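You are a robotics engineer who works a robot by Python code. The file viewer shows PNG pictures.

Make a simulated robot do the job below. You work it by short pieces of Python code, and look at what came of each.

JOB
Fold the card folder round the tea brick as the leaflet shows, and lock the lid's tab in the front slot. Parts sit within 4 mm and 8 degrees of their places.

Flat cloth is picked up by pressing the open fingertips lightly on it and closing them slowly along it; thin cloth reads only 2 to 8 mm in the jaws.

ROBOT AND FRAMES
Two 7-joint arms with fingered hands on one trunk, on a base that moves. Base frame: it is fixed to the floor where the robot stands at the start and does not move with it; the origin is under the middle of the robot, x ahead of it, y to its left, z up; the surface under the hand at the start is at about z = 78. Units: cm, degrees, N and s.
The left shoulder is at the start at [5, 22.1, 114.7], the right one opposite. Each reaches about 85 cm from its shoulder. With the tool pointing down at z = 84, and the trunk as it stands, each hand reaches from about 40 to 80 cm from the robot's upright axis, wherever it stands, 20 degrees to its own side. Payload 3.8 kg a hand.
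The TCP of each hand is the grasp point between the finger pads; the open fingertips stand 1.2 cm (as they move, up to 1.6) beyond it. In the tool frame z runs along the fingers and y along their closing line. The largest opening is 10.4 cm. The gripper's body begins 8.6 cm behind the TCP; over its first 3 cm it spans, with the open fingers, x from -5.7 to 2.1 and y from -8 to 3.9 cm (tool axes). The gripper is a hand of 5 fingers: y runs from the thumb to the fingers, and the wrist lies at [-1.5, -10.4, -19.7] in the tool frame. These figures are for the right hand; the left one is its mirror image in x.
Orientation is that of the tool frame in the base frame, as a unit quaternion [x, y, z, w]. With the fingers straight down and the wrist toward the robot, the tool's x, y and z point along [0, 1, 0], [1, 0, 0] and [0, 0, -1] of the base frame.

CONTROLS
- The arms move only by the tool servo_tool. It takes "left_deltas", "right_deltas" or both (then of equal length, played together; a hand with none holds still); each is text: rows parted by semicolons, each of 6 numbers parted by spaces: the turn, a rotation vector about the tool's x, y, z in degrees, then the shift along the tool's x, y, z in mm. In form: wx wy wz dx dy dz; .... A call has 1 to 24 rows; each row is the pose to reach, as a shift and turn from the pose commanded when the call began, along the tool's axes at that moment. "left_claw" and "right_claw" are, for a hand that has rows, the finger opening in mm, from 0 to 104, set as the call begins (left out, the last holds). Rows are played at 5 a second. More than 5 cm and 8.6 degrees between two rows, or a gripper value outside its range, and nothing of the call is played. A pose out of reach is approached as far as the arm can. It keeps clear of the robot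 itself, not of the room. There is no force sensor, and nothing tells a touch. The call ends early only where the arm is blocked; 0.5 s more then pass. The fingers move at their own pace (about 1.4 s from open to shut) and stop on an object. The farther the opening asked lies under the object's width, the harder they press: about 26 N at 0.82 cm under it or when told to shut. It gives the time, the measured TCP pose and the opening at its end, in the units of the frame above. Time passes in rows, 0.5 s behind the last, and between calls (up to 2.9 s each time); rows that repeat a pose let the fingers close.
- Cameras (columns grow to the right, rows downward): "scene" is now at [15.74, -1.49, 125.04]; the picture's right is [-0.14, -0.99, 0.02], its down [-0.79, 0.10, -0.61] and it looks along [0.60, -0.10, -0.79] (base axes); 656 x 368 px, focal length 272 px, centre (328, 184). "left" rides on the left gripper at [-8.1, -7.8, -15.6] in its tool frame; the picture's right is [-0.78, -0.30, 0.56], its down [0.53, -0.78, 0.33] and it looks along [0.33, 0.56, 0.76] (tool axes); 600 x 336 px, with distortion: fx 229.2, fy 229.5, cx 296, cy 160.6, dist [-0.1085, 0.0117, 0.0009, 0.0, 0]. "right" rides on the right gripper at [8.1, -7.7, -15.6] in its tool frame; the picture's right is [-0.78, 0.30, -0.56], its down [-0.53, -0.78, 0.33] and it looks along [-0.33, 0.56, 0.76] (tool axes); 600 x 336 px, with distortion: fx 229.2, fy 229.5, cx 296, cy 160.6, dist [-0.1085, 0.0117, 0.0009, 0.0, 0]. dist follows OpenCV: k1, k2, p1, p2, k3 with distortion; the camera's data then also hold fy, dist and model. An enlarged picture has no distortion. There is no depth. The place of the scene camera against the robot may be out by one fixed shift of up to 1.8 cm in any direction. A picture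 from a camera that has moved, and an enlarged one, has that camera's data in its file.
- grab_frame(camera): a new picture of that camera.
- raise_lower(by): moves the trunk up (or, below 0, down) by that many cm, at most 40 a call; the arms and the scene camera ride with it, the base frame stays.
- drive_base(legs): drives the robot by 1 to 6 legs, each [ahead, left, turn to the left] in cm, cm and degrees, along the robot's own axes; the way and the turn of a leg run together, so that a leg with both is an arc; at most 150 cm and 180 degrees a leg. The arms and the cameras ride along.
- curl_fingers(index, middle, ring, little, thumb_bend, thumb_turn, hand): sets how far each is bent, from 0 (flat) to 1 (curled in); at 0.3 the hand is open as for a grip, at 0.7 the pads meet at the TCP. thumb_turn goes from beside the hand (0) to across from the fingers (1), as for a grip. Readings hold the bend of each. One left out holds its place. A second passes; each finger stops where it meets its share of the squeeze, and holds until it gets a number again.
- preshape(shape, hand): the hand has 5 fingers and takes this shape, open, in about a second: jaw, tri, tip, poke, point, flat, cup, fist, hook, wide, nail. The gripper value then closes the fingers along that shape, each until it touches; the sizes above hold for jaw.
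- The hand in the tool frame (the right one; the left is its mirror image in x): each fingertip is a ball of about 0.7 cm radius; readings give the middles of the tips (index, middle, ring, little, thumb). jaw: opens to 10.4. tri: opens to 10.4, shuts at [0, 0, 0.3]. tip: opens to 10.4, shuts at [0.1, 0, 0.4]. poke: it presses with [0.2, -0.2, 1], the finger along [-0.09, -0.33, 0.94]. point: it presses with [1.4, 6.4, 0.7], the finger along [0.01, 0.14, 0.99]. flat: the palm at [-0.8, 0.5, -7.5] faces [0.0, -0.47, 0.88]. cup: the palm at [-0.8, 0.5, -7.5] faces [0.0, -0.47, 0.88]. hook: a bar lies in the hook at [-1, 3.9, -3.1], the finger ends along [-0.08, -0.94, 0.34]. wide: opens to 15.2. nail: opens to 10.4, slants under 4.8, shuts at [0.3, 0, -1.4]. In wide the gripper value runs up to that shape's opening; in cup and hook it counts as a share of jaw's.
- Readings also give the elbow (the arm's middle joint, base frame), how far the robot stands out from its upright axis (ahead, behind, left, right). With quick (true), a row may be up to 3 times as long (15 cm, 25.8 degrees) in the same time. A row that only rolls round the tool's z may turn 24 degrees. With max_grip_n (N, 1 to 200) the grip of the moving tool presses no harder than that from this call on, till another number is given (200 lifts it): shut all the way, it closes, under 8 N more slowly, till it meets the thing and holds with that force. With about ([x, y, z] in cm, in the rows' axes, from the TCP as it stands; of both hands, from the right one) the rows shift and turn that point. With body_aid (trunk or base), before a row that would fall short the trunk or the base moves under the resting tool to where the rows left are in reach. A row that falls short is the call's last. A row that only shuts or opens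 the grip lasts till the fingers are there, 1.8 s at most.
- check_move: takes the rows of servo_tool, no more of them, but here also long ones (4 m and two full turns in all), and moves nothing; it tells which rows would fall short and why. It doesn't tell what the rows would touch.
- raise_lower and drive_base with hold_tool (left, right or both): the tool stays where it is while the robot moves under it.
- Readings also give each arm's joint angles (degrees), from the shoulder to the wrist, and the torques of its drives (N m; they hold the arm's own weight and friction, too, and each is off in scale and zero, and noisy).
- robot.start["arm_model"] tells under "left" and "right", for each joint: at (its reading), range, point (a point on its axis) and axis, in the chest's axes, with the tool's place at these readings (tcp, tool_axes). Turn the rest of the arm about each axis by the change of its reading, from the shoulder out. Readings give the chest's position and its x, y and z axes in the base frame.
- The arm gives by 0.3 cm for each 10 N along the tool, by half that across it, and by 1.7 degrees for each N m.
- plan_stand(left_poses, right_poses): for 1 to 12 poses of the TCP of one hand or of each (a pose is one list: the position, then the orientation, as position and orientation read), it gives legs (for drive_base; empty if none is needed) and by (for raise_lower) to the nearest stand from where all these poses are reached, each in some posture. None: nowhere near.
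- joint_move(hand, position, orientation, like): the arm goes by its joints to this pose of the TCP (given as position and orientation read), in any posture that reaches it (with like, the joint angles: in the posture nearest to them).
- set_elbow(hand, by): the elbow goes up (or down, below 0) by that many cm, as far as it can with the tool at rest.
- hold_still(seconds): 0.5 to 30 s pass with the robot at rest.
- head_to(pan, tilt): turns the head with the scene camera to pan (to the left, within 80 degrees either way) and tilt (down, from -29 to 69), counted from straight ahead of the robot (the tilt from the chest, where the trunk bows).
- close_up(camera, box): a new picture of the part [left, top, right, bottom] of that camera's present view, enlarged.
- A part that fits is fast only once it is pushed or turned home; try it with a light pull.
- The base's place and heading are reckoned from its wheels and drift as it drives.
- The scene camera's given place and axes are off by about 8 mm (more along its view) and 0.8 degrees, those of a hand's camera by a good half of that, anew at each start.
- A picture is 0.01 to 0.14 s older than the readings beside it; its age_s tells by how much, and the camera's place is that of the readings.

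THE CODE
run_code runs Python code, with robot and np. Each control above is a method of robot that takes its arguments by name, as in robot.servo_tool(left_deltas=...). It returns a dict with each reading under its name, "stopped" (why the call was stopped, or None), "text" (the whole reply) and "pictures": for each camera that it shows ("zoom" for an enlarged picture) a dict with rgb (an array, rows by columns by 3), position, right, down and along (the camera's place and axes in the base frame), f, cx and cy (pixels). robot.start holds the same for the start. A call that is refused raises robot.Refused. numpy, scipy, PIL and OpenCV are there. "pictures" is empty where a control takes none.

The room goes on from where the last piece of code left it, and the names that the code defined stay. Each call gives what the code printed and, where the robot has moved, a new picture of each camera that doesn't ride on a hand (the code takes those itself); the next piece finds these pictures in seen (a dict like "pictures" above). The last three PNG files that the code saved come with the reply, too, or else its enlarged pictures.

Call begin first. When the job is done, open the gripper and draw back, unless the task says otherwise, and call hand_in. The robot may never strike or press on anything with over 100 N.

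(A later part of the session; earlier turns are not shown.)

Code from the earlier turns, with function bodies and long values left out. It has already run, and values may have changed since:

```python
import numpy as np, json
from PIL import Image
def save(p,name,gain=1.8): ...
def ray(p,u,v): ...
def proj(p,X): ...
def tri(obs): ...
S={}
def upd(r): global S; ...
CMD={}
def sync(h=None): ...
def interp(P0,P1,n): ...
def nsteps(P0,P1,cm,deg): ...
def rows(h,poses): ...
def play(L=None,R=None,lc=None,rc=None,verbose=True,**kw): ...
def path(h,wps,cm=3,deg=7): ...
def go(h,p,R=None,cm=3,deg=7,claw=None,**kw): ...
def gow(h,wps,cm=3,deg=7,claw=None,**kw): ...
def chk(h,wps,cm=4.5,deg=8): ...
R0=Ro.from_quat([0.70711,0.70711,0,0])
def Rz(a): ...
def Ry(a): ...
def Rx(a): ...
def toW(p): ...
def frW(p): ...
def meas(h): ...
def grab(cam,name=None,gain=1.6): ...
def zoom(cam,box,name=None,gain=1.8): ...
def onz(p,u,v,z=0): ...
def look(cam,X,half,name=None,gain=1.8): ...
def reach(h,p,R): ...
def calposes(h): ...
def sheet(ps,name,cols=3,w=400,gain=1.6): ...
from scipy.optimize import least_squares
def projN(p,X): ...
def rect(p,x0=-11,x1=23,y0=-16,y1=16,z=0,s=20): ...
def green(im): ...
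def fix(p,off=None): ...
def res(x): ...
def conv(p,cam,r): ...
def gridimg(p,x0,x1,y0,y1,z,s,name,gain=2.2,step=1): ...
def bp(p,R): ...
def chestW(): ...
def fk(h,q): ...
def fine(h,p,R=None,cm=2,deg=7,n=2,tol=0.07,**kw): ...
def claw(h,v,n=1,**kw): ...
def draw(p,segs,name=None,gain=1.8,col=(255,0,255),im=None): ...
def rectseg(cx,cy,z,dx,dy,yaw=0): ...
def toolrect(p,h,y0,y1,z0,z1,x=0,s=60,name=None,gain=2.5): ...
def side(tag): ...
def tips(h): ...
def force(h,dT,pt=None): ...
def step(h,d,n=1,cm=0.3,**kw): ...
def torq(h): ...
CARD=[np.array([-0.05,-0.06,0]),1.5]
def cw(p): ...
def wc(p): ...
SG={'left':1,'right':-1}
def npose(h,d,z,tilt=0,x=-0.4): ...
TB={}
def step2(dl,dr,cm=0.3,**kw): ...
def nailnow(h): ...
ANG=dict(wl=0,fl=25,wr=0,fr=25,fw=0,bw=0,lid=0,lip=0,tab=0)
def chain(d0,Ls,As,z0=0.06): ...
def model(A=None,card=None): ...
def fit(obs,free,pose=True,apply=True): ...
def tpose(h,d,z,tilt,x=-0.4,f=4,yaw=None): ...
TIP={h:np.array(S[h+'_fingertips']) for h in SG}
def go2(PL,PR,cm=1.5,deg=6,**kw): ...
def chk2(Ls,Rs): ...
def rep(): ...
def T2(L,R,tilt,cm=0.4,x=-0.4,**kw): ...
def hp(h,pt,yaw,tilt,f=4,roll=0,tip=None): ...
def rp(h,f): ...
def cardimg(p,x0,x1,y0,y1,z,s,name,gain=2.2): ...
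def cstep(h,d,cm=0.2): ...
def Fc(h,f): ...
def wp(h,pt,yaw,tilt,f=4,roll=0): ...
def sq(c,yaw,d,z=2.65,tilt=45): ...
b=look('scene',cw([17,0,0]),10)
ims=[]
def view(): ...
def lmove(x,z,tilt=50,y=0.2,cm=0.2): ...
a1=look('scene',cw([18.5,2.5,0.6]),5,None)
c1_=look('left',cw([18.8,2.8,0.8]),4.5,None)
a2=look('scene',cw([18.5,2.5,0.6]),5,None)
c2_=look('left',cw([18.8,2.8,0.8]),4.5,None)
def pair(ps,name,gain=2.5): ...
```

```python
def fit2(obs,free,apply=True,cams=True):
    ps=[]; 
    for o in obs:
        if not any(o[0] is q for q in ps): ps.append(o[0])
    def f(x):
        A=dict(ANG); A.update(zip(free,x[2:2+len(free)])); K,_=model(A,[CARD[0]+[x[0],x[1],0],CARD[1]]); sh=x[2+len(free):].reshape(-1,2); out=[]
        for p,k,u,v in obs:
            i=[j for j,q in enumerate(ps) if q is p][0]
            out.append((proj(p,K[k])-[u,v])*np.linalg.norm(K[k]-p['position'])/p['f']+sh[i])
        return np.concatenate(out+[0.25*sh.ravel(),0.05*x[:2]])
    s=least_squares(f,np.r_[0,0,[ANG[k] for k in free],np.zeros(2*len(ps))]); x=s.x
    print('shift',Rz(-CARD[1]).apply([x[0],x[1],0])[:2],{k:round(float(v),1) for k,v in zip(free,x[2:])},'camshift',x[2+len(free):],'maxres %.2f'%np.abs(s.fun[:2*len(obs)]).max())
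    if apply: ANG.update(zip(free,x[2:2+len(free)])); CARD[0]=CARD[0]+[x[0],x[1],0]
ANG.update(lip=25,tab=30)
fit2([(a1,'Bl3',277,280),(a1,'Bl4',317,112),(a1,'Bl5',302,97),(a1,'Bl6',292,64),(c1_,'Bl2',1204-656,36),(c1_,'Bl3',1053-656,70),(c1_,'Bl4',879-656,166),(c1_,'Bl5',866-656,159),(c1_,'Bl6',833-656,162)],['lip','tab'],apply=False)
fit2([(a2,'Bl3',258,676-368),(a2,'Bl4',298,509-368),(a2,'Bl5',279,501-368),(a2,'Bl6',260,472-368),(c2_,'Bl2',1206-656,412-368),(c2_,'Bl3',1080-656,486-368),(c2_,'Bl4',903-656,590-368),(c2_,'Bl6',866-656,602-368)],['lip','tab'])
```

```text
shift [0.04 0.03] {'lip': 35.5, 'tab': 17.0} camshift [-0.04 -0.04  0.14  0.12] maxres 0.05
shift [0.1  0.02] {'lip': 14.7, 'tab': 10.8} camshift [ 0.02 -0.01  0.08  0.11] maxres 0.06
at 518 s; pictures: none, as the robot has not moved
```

```python
sync('left'); gow('left',[hp('left',[25,0,4],180,45)],cm=1.5)
upd(robot.preshape(shape='poke',hand='left')); upd(robot.hold_still(seconds=2)); TIP['left']=np.array(S['left_fingertips']); sync('left')
def sp(x,z,roll,y=0.2,tau=15):
    R=Rz(CARD[1])*Rz(-90)*Rx(-roll)*Ry(-tau)*R0
    return cw([x,y,z])-R.apply(TIP['left'][0]),R
print(chk('left',[sp(24,4,40),sp(20.5,0,42),sp(17,3.3,25),sp(15.2,2.5,10)])['text'][:200])
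cstep('right',[0,0,1.0],cm=0.4); sync('right'); go('right',*hp('right',[11.2,0.8,1.6],0,25,0),cm=0.8); fine('right',*hp('right',[11.2,0.8,1.25],0,25,0),cm=0.8); TB['right']=torq('right')
for i in range(8):
    step('right',[0,0,-0.15]); F=Fc('right',0)
    if F[2]>6: break
rp('right',0)
gow('left',[sp(24,4,40),sp(22,0.3,42)],cm=1.5); fine('left',*sp(21.0,0.3,42),cm=0.5); TB['left']=torq('left'); rp('left',0)
a=look('scene',cw([18,0,1]),9); c=look('left',cw([19,0,0.5]),7); pair([draw(a,model()[1],None,2.4),draw(c,model()[1],None,2.2)],'a')
```

```text
left at [ 2.05 24.17  5.63] err [-0.12 -0.2   0.32] rot 0.6 open 1.51
every row is in reach
left fingertips at the last pose, as now bent (base frame): [[57.6, 26.2, 80.4], [56.7, 28.6, 84.8], [56.7, 30.4, 85.2], [56.8, 31.7, 85.5], [56.3, 27.1, 84.5]]
right at [ 0.31 11.43  1.64] err [ 0.01 -0.06 -0.18] rot 0.6 open 0.0
right at [ 0.34 11.64  1.37] err [ 0.05  0.14 -0.1 ] rot 0.3 open 0.0
r tip [11.35  0.61  0.49] F [-2.6  0.7  9.2] | left at [ 1.64 23.07  0.22] err [ 0.08  0.31 -0.13] rot 0.3 open 0.0
left at [ 1.44 21.72  0.32] err [-0.02 -0.04 -0.03] rot 0.3 open 0.0
l tip [20.96  0.22  0.27] F [0. 0. 0.] |
at 535 s; pictures: scene, a.png
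```

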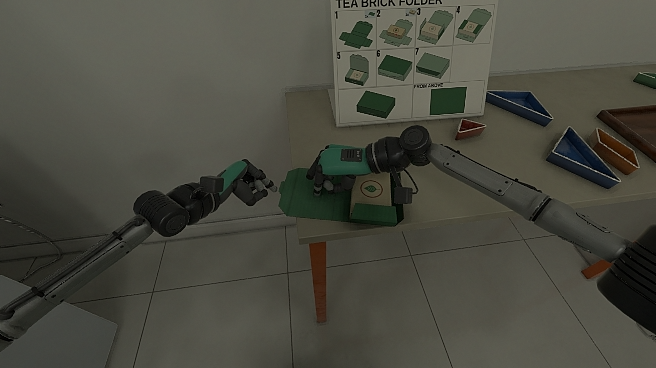

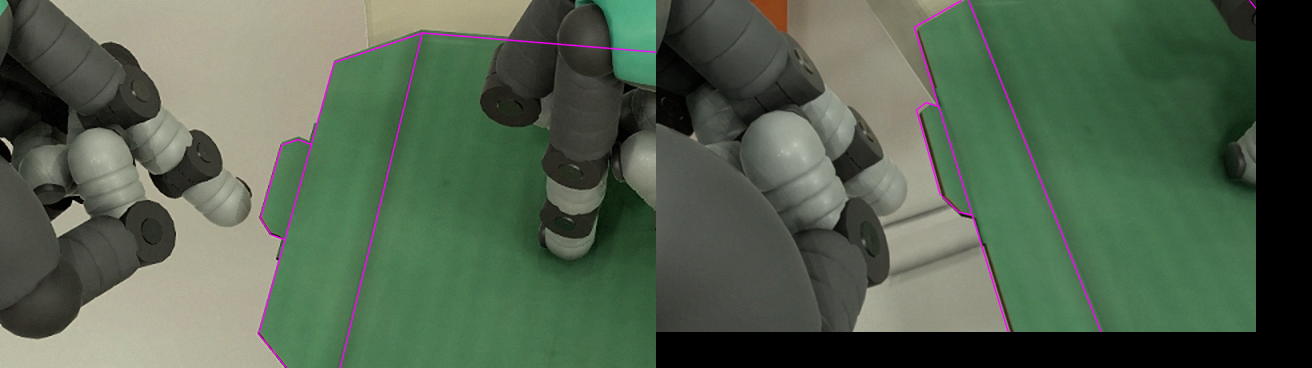

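```python
def arc(psi,r,roll,y=0.2): return sp(16.78+r*np.cos(np.radians(psi)),0.06+r*np.sin(np.radians(psi)),roll,y)
ims=[]
def view(c=[17.5,1.5,1.5]):
    ims.append(look('scene',cw(c),5.5)); ims.append(look('left',cw(c),5))
go('left',*arc(6,3.4,42),cm=0.3,verbose=False)
for psi,r,ro in [(25,3.35,42),(42,3.35,40),(58,3.3,36),(72,3.3,32)]:
    p0=np.degrees(np.arctan2(*(wc(CMD['left'][0]+CMD['left'][1].apply(TIP['left'][0]))-[16.78,0,0.06])[[2,0]]))
    play(L=[arc(t,r,ro) for t in np.linspace(p0,psi,5)[1:]],verbose=False); rp('left',0); rp('right',0); print(); view()
sheet(ims,'a',4,400,2.5)
```

```text
l tip [19.82  0.25  1.47] F [ 0.4  0.4 -1.2] | r tip [11.51  0.73  0.71] F [-1.3  0.1  8.5] | 
l tip [19.25  0.36  2.35] F [ 0.7 -1.6 -1.8] | r tip [11.43  0.7   0.65] F [-0.8  0.1  8.4] | 
l tip [18.56  0.18  2.85] F [-0.6 -0.5 -0.6] | r tip [11.47  0.61  0.7 ] F [-0.7 -0.3  7.6] | 
l tip [17.98  0.15  3.13] F [-0.6 -1.4 -1.5] | r tip [11.49  0.65  0.73] F [-0.1 -0.5  7.7] |
at 541 s; pictures: scene, a.png
```

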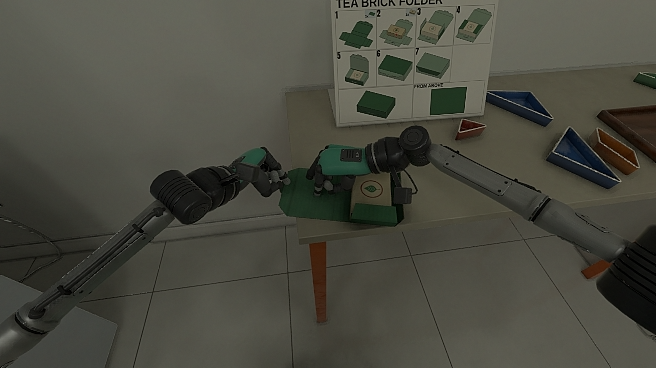

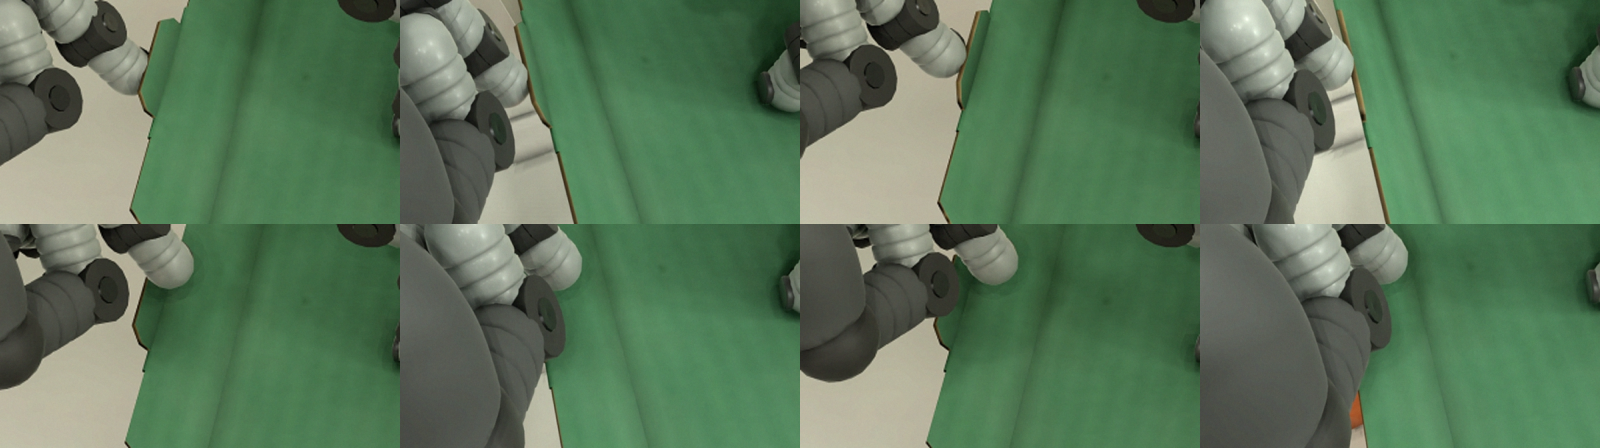

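```python
play(L=[arc(t,r,ro) for t,r,ro in [(70,3.9,32),(60,4.4,35),(48,4.5,38),(35,4.6,40),(22,4.6,42),(12,4.6,42)]],verbose=False); rp('left',0)
a1=look('scene',cw([18.5,1.5,0.8]),5); c1_=look('left',cw([18.8,1.5,0.8]),5)
ANG.update(lip=20,tab=35)
pair([a1,c1_,draw(a1,model()[1],None,2.4),draw(c1_,model()[1],None,2.2)],'a')
```

```text
l tip [21.33  0.13  0.95] F [-1.2 -0.2 -0.5] |
at 543 s; pictures: scene, a.png
```

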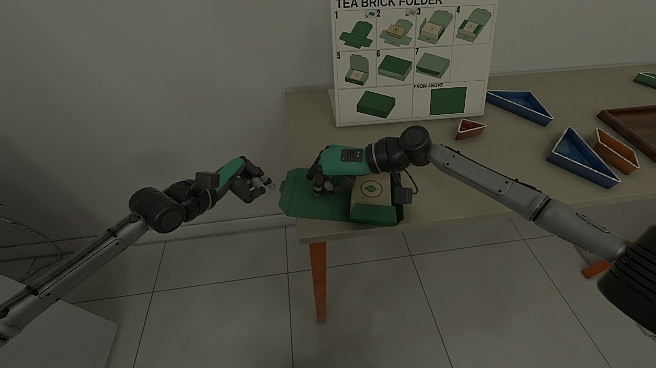

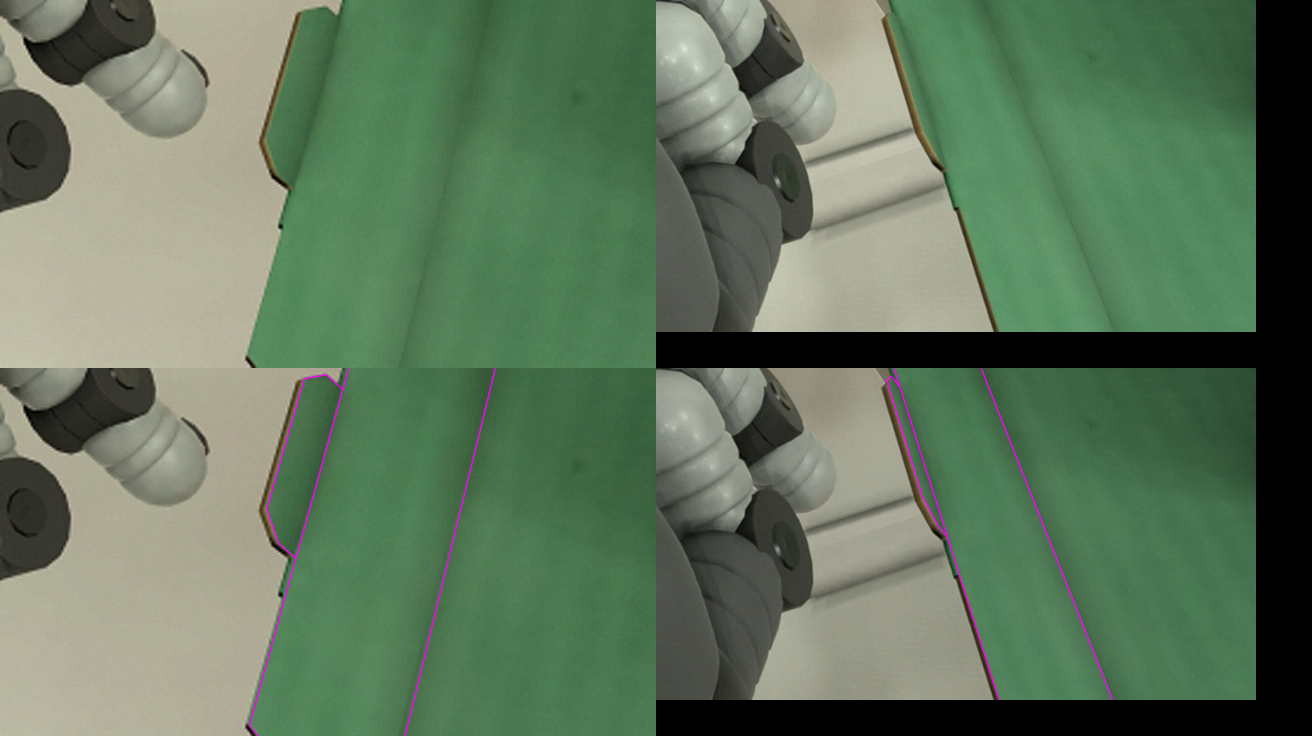

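```python
def tipgo(h,pt,f=0,n=2,tol=0.08,cm=0.25,gain=1.0,maxd=0.6):
    for i in range(n):
        e=np.array(pt)-wc(tips(h)[f])
        if np.linalg.norm(e)<tol: break
        if i>0 and np.linalg.norm(e)>maxd: print('big residual',e); break
        cstep(h,e*(gain if i else 1),cm=cm)
def pol(psi,r,y=0.2): return [16.78+r*np.cos(np.radians(psi)),y,0.06+r*np.sin(np.radians(psi))]
def polnow():
    t=wc(tips('left')[0])-[16.78,0,0.06]; return 'psi %.0f r %.2f'%(np.degrees(np.arctan2(t[2],t[0])),np.hypot(t[0],t[2]))
ims=[]
tipgo('left',pol(21,3.5),cm=0.4); TB['left']=torq('left')
for psi,r in [(30,3.12),(36,3.0),(39,2.85)]:
    tipgo('left',pol(psi,r),gain=0.7); rp('left',0); print(polnow()); ims.append(look('scene',cw([18.6,1.2,1.2]),3.6))
sheet(ims,'a',3,500,2.6)
```

```text
l tip [19.58  0.07  1.51] F [2.1 3.4 1.4] | psi 27 r 3.15
l tip [19.14  0.5   1.82] F [1.7 0.2 0.1] | psi 37 r 2.94
l tip [19.06  0.27  1.84] F [4.4 4.6 3.2] | psi 38 r 2.89
at 550 s; pictures: scene, a.png
```

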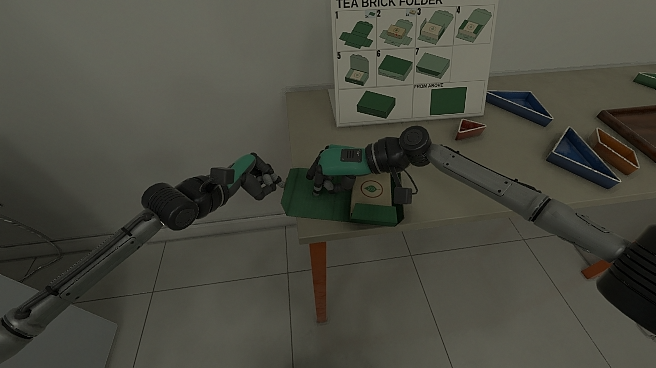

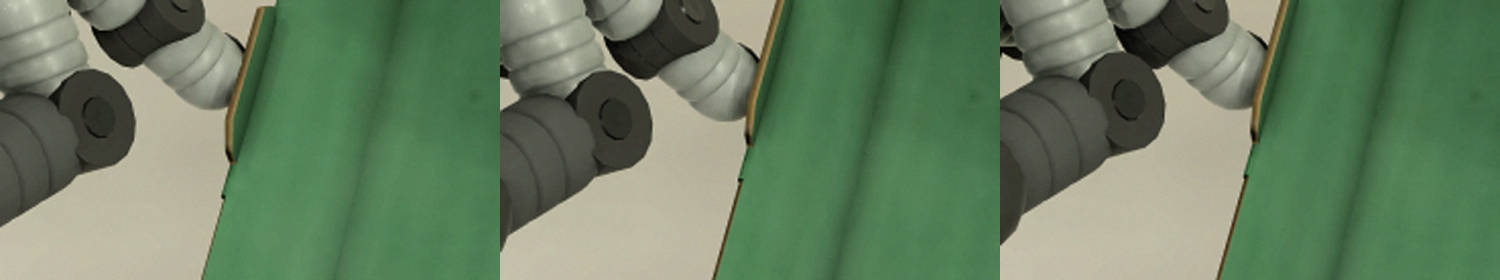

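```python
tipgo('left',pol(20,3.2),cm=0.3,n=1); sync('left'); TIP['left']=np.array(S['left_fingertips']); print(S['left_fingertips'][0])
go('left',*arc(8,2.4,45),cm=0.3,verbose=False); rp('left',0); print(polnow())
ims=[]; p0=8
for psi,r,ro in [(35,2.25,42),(60,2.2,36),(80,2.15,30),(95,2.15,26)]:
    play(L=[arc(t,r,ro) for t in np.linspace(p0,psi,6)[1:]],verbose=False); p0=psi; rp('left',0); rp('right',0); print(polnow()); ims.append(look('scene',cw([17,2.5,1.2]),7))
sheet(ims,'a',2,656,2.6)
```

```text
[-0.16, 0.19, 0.29]
l tip [19.46  0.27  0.4 ] F [0.9 1.8 0.8] | psi 7 r 2.70
l tip [18.81  0.32  1.26] F [2.9 2.2 0.9] | r tip [11.68  0.65  0.68] F [-1.3  0.1  7.1] | psi 30 r 2.36
l tip [18.09  0.26  2.  ] F [ 1.7  1.7 -0. ] | r tip [11.67  0.66  0.68] F [-1.6 -0.1  7.1] | psi 56 r 2.34
l tip [17.24  0.96  2.3 ] F [3.4 0.9 1.5] | r tip [11.68  0.66  0.68] F [-1.  -0.1  6.9] | psi 78 r 2.29
l tip [16.68  0.87  2.61] F [3.1 1.9 1.5] | r tip [11.71  0.63  0.69] F [-0.8 -0.8  7. ] | psi 92 r 2.56
at 558 s; pictures: scene, a.png
```

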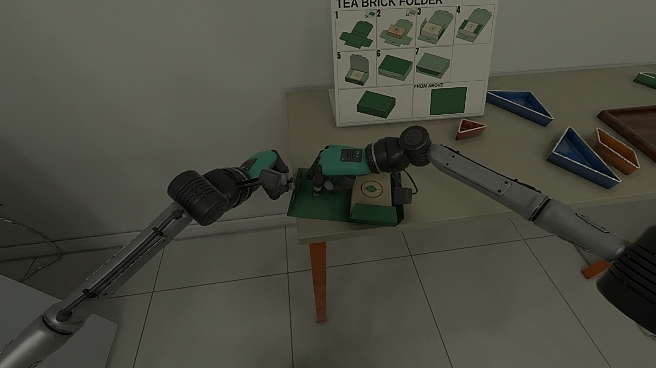

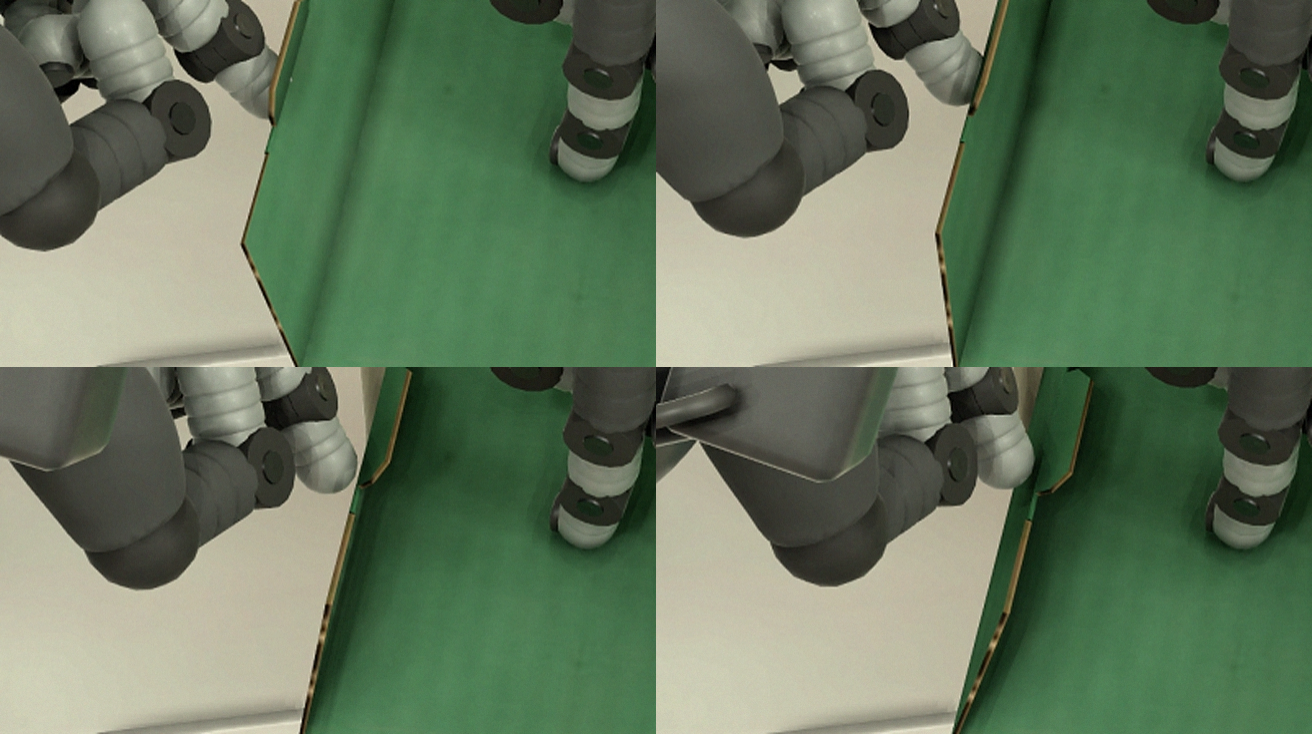

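```python
p=ims[3]; ANG.update(lip=105,tab=40)
fit2([(p,'Bl2',954-656,735-368),(p,'Bl3',1008-656,611-368),(p,'Bl4',1038-656,494-368),(p,'Bl5',1052-656,489-368),(p,'Bl6',1073-656,472-368),(p,'Br6',1093-656,378-368)],['lip','tab'],apply=False)
play(L=[arc(t,r,ro) for t,r,ro in [(85,2.3,28),(72,2.4,31),(60,2.6,35),(48,3.2,38),(42,4.2,40)]],verbose=False); sync('left')
a1=look('scene',cw([16.8,2.5,1.2]),7); c1_=look('left',cw([16.8,1.5,1.5]),7)
ANG.update(lip=76,tab=37)
pair([a1,c1_,draw(a1,model()[1],None,2.4),draw(c1_,model()[1],None,2.2)],'a')
```

```text
shift [ 0.12 -0.33] {'lip': 116.4, 'tab': 39.7} camshift [-0.01  0.13] maxres 0.10
at 559 s; pictures: scene, a.png
```

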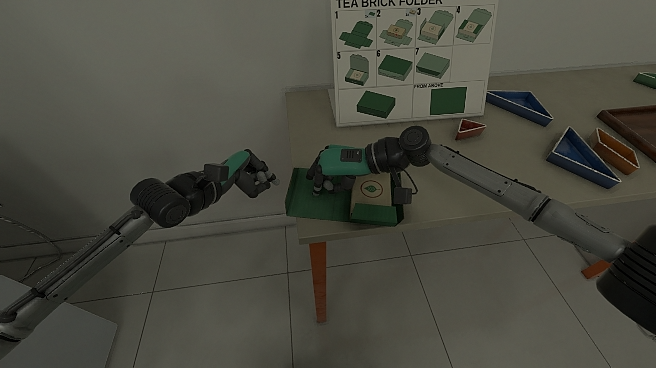

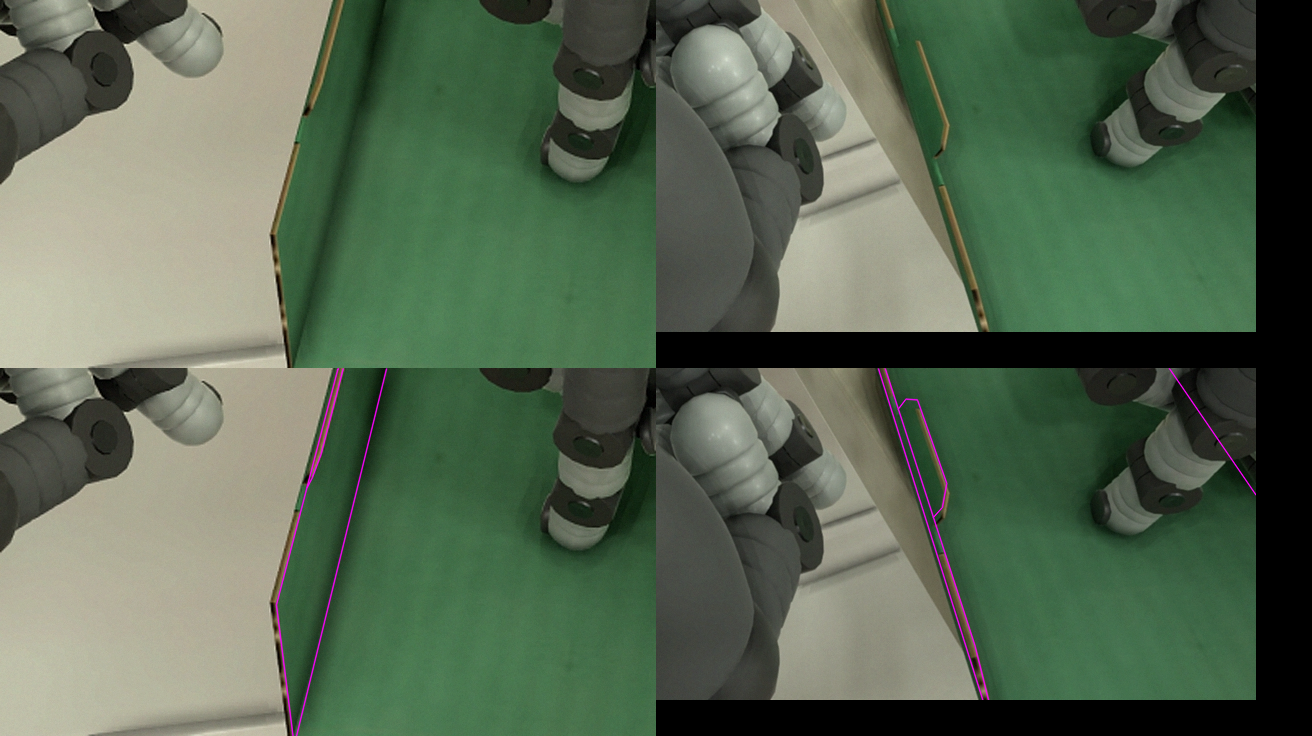

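```python
TIP['left']=np.array(S['left_fingertips'])
go('left',*sp(18.6,3.1,30,y=-0.2),cm=0.5,verbose=False); tipgo('left',[18.1,-0.2,3.05]); TB['left']=torq('left'); rp('left',0); print()
ims=[]
for x,z in [(17.2,3.22),(16.6,3.25),(16.1,3.15)]:
    tipgo('left',[x,-0.2,z],gain=0.7); rp('left',0); print(); ims.append(look('scene',cw([16.3,1.6,2.2]),3.6)); ims.append(look('left',cw([16.3,1.6,2.2]),3.4))
sheet(ims,'a',2,560,2.6)
```

```text
l tip [18.05 -0.39  3.17] F [0. 0. 0.] | 
l tip [17.24 -0.31  3.06] F [1.9 2.8 2.6] | 
l tip [16.58 -0.16  3.43] F [0.9 1.4 1.6] | 
l tip [16.16 -0.31  2.87] F [2.  4.2 4.3] |
at 568 s; pictures: scene, a.png
```

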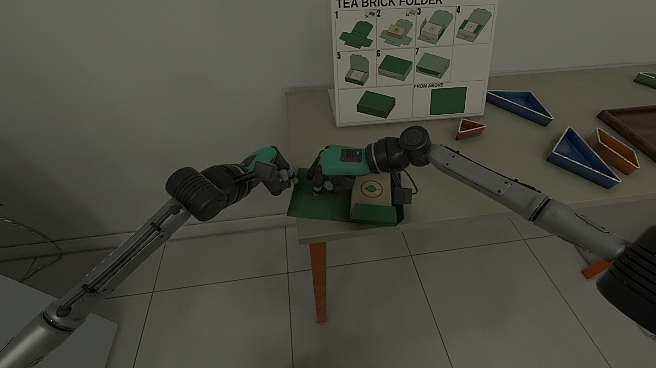

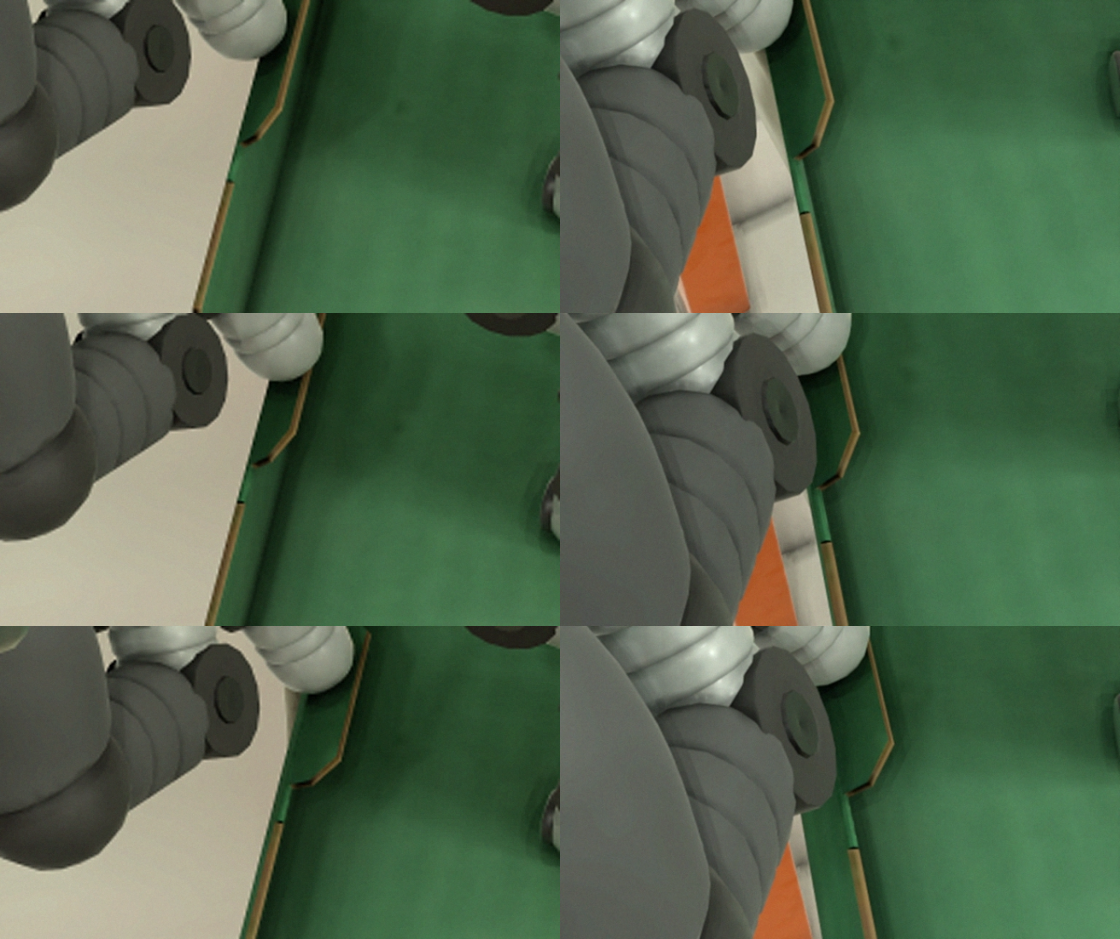

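```python
def sc(p,u,v,w=560): 
    k=p['rgb'].shape[1]/w; kv=p['rgb'].shape[0]/int(w*0.56); return u*k,v*kv
p,q=ims[4],ims[5]; ANG.update(lip=100,tab=60)
K,_=model()
def fit3(obs,free):
    def f(x):
        A=dict(ANG); A.update(zip(free,x)); K,_=model(A)
        return np.concatenate([(proj(p,K[k])-[u,v])*np.linalg.norm(K[k]-p['position'])/p['f']+(x[len(free):len(free)+2] if p['cam']=='scene' else x[len(free)+2:]) for p,k,u,v in obs]+[0.7*x[len(free):]])
    s=least_squares(f,np.r_[[ANG[k] for k in free],np.zeros(4)]); print(dict(zip(free,np.round(s.x,1))),s.x[len(free):],'maxres %.2f'%np.abs(s.fun[:-4]).max()); ANG.update(zip(free,s.x))
fit3([(p,'Bl4',*sc(p,293,787-626)),(p,'Bl5',*sc(p,315,783-626)),(p,'Bl6',*sc(p,342,760-626)),(p,'Br6',*sc(p,369,635-626)),(q,'Bl4',*sc(q,848-560,795-626)),(q,'Bl5',*sc(q,871-560,786-626)),(q,'Bl6',*sc(q,892-560,742-626))],['lip','tab'])
K,_=model(); print(wc(K['Bl4']),wc(K['Bl6']),wc(tips('left')[0]),S['left_fingertips'][0])
```

```text
{'lip': np.float64(105.4), 'tab': np.float64(51.3)} [ 0.04  0.   -0.03  0.1 ] maxres 0.05
[16.19  1.68  2.21] [15.47  1.3   2.52] [16.16 -0.31  2.87] [-0.14, 0.3, 0.45]
at 568 s; pictures: none, as the robot has not moved
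```

```python
cstep('left',[1.0,0,0.1],cm=0.3); cstep('left',[2.5,0,0],cm=0.6); sync('left'); TIP['left']=np.array(S['left_fingertips'])
go('left',*sp(21,3.1,42,y=0.5,tau=28),cm=1,verbose=False)
cstep('right',[0,0,1.0],cm=0.4); sync('right'); TIP['right']=np.array(S['right_fingertips']); print(TIP['left'][0],TIP['right'][0])
print(chk2([sp(21,3.1,42,y=0.5,tau=28),sp(15.9,2.6,42,y=0.5,tau=28)],[hp('right',[15.55,-2.9,0.75],0,4,0)]*2)[:300])
go('right',*hp('right',[14.8,-2.9,1.7],0,4,0),cm=0.8); fine('right',*hp('right',[15.45,-2.9,1.2],0,4,0),cm=0.4); TB['right']=torq('right')
for i in range(8):
    step('right',[0,0,-0.13]); F=Fc('right',0)
    if F[2]>4: break
rp('right',0)
a1=look('scene',cw([16.8,0.5,2.2]),7); c1_=look('left',cw([16.8,0,2]),7)
ANG.update(lip=78,tab=37)
pair([draw(a1,model()[1],None,2.4),draw(c1_,model()[1],None,2.2)],'a')
```

```text
[-0.19  0.12  0.26] [0.21 0.09 0.27]
every row is in reach
left fingertips at the last pose, as now bent (base frame): [[57.5, 26.7, 80.5], [56.1, 31.1, 82.9], [55.9, 32.7, 82.3], [55.9, 34.0, 81.8], [55.9, 29.6, 83.5]]
right fingertips at the last pose, as now bent (base frame): [[60.7, 25.1, 78.7], [61.5, 24.0, 83.7], [62.9, 23.1, 84
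right at [ 4.35 14.59  1.84] err [ 0.08 -0.12 -0.12] rot 0.5 open 0.0
right at [ 4.44 15.45  1.52] err [0.1  0.09 0.06] rot 0.4 open 0.0
r tip [15.31 -2.8   0.77] F [-0.4  0.9  6.1] |
at 579 s; pictures: scene, a.png
```

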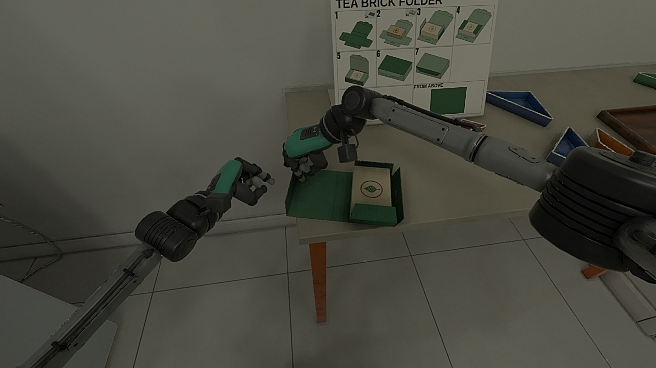

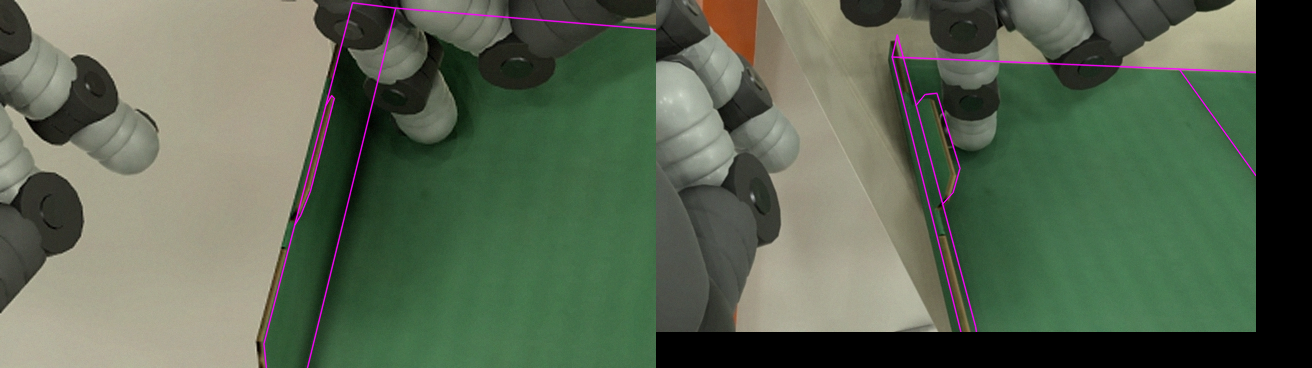

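```python
cstep('right',[0,0,0.45]); cstep('right',[0.32,0,0]); cstep('right',[0,0,-0.45]); rp('right',0); print()
go('left',*sp(18.6,3.15,42,y=0.4,tau=28),cm=0.5,verbose=False); upd(robot.hold_still(seconds=1)); TB['left']=torq('left'); rp('left',0); print()
cur=wc(tips('left')[0]); cur[1]=0.4
def lto(x,z,cm=0.15):
    global cur
    cstep('left',np.array([x,cur[1],z])-cur,cm=cm); cur=np.array([x,cur[1],z]); rp('left',0); print()
def view(c=[16.4,1.2,2.4]): ims.append(look('scene',cw(c),3.6)); ims.append(look('left',cw(c),3.4))
ims=[]
for x,z in [(17.1,3.15),(16.5,3.15),(16.1,3.0)]:
    lto(x,z); view()
sheet(ims,'a',2,560,2.6)
```

```text
r tip [15.89 -2.87  0.95] F [ 1.1 -0.1  6.9] | 
l tip [18.8   0.35  3.01] F [0. 0. 0.] | 
l tip [16.92  0.33  3.15] F [1.8 2.9 1.1] | 
l tip [16.28  0.52  3.26] F [3.9 4.8 3. ] | 
l tip [15.89  0.43  3.08] F [1.3 0.6 0.6] |
at 590 s; pictures: scene, a.png
```

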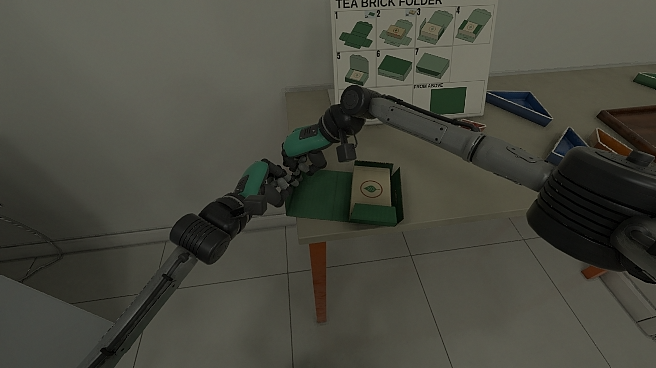

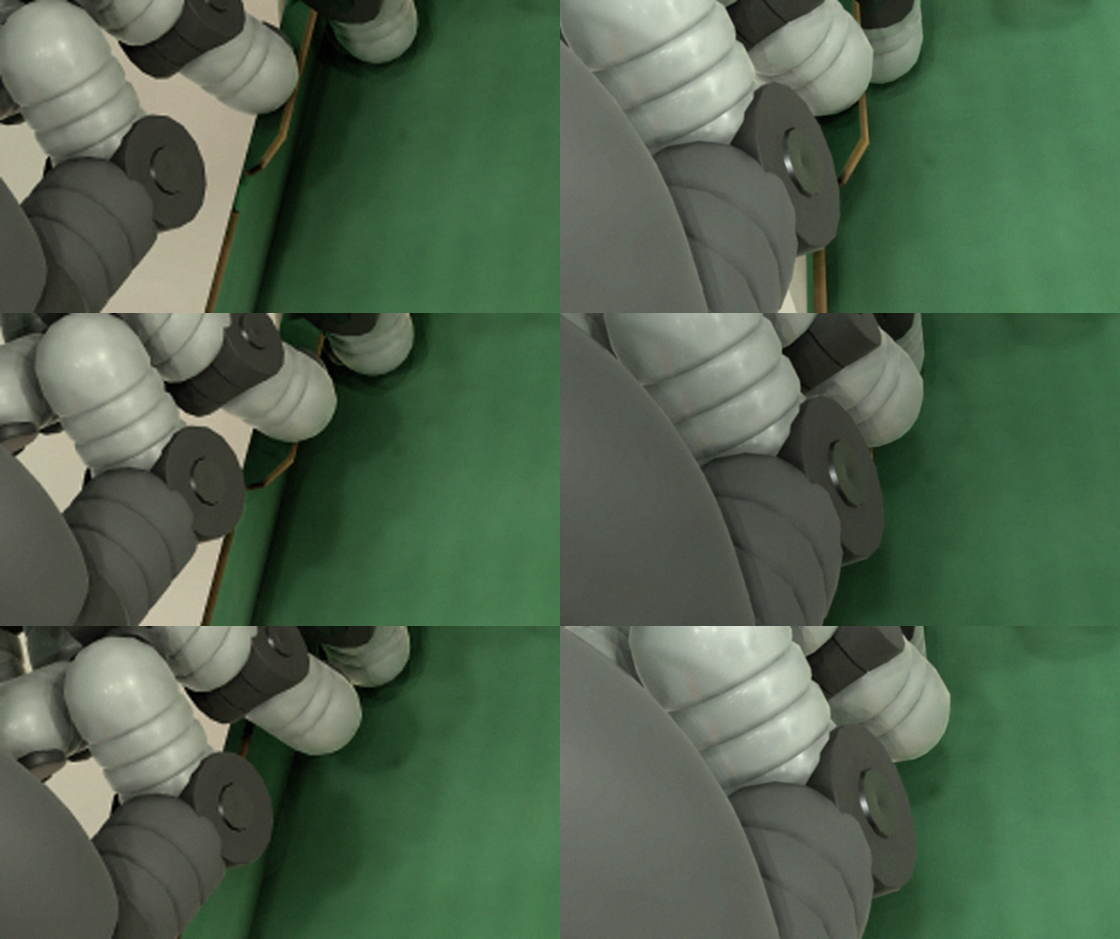

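```python
cur=cur+[-0.2,0,0.05]
lto(15.9,3.9,0.3); lto(18.3,3.9,0.5); lto(18.4,3.15,0.3)
def ball(p,c,r=0.7):
    t=np.linspace(0,2*np.pi,30); d=c-p['position']; d/=np.linalg.norm(d); e1=np.cross(d,[0,0,1]); e1/=np.linalg.norm(e1); e2=np.cross(d,e1)
    return c+r*(np.cos(t)[:,None]*e1+np.sin(t)[:,None]*e2)
a1=look('scene',cw([17,1.0,2.4]),4); c1_=look('left',cw([17,1,2.4]),4)
ANG.update(lip=78,tab=52)
pair([a1,c1_]+[draw(p,model()[1]+[ball(p,tips('left')[0]),ball(p,tips('right')[0])],None,2.4) for p in(a1,c1_)],'a')
```

```text
l tip [15.99  0.44  3.98] F [2.  0.5 0.5] | 
l tip [18.34  0.38  3.95] F [ 0.   0.4 -0.1] | 
l tip [18.43  0.27  3.21] F [1.1 1.8 0.6] |
at 593 s; pictures: scene, a.png
```

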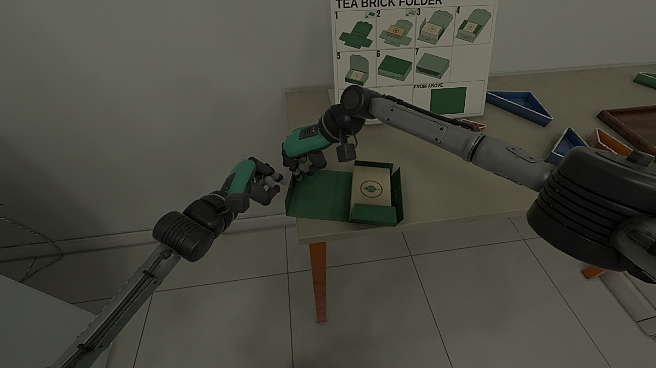

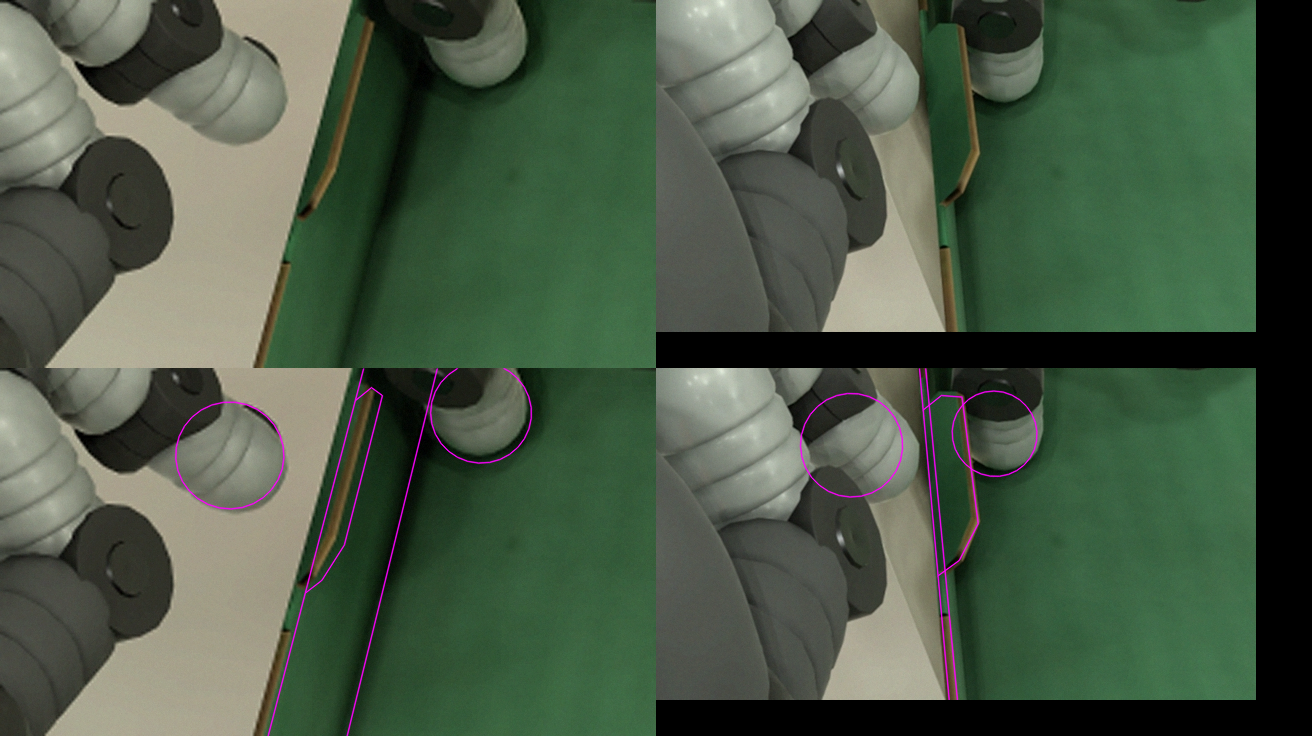

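```python
cstep('left',[0,-0.7,0]); cur[1]=-0.3
def view(c=[16.9,1.2,2.4]): ims.append(look('scene',cw(c),3.6))
ims=[]
for x,z in [(17.6,3.12),(17.15,3.05),(16.92,2.88),(16.76,2.68)]:
    lto(x,z); view()
sheet(ims,'a',2,560,2.8)
```

```text
l tip [17.71 -0.25  3.16] F [1.8 3.1 1.4] | 
l tip [17.16 -0.32  3.13] F [2.3 2.4 1.7] | 
l tip [17.07 -0.27  3.07] F [2.  1.6 2.2] | 
l tip [16.87 -0.25  3.03] F [5.7 6.  6.6] |
at 599 s; pictures: scene, a.png
```

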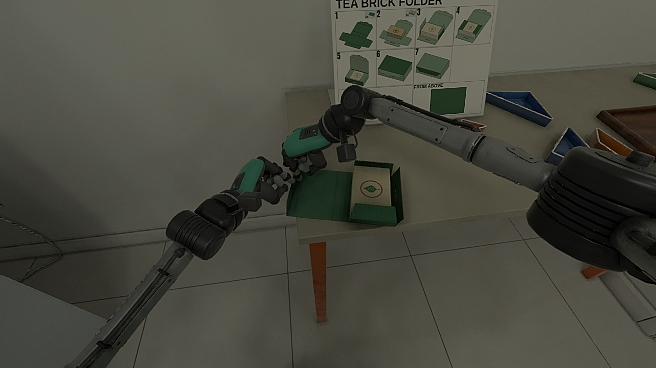

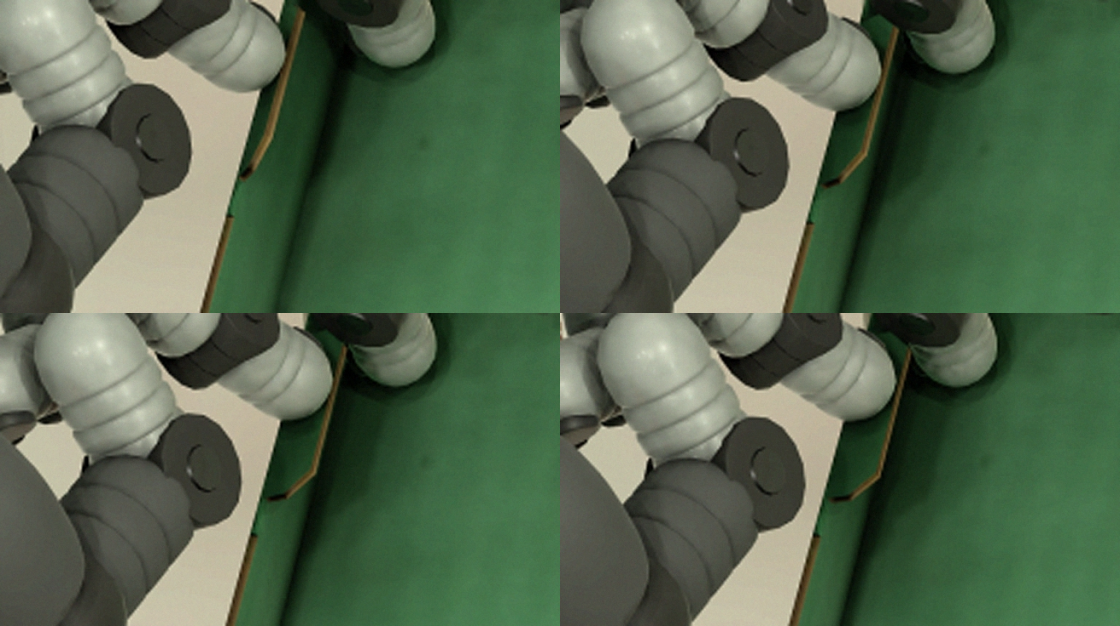

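```python
p=ims[3]; ANG.update(lip=88,tab=70)
fit3([(p,'Bl4',*sc(p,835-560,499-313)),(p,'Bl5',*sc(p,856-560,497-313)),(p,'Bl6',*sc(p,882-560,476-313)),(p,'Br6',*sc(p,911-560,345-313))],['lip','tab'])
ims=[]
for x,z in [(16.55,2.75),(16.35,2.72)]:
    lto(x,z); view()
sheet(ims,'a',2,656,2.8)
```

```text
{'lip': np.float64(88.4), 'tab': np.float64(66.7)} [ 0.   -0.04  0.    0.  ] maxres 0.04
l tip [16.91 -0.24  2.99] F [5.8 3.5 5.5] | 
l tip [16.77 -0.28  2.98] F [9.6 3.4 6.4] |
at 600 s; pictures: scene, a.png
```

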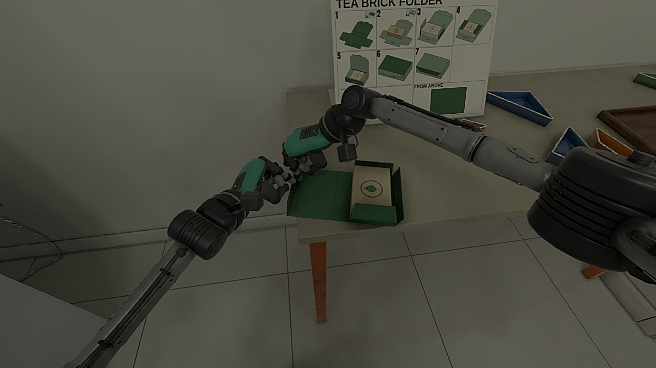

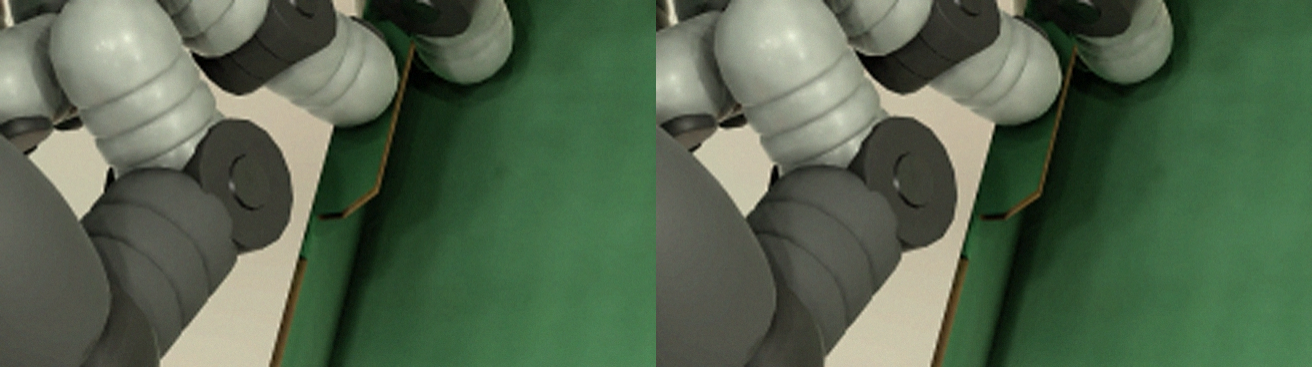

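```python
lto(16.9,3.2,0.2); lto(17.5,3.9,0.3); upd(robot.hold_still(seconds=1)); rp('left',0); print(); ims=[]; view(); 
lto(17.12,3.7); 
for x,z in [(16.98,3.38),(16.62,3.22),(16.4,2.98),(16.3,2.72)]:
    lto(x,z,0.12); view()
sheet(ims,'a',3,500,2.8)
```

```text
l tip [16.89 -0.22  3.18] F [0.8 0.2 0. ] | 
l tip [17.71 -0.18  3.93] F [0.6 2.3 0.8] | 
l tip [17.68 -0.18  3.93] F [1.7 3.3 1.8] | 
l tip [17.32 -0.17  3.68] F [2.2 4.5 1.5] | 
l tip [17.09 -0.2   3.47] F [1.  1.5 0.3] | 
l tip [16.78 -0.3   3.28] F [2.9 5.8 3.3] | 
l tip [16.35 -0.15  3.15] F [ 1.3 -0.2  1.6] | 
l tip [16.28 -0.05  2.86] F [2.8 5.8 2.9] |
at 609 s; pictures: scene, a.png
```

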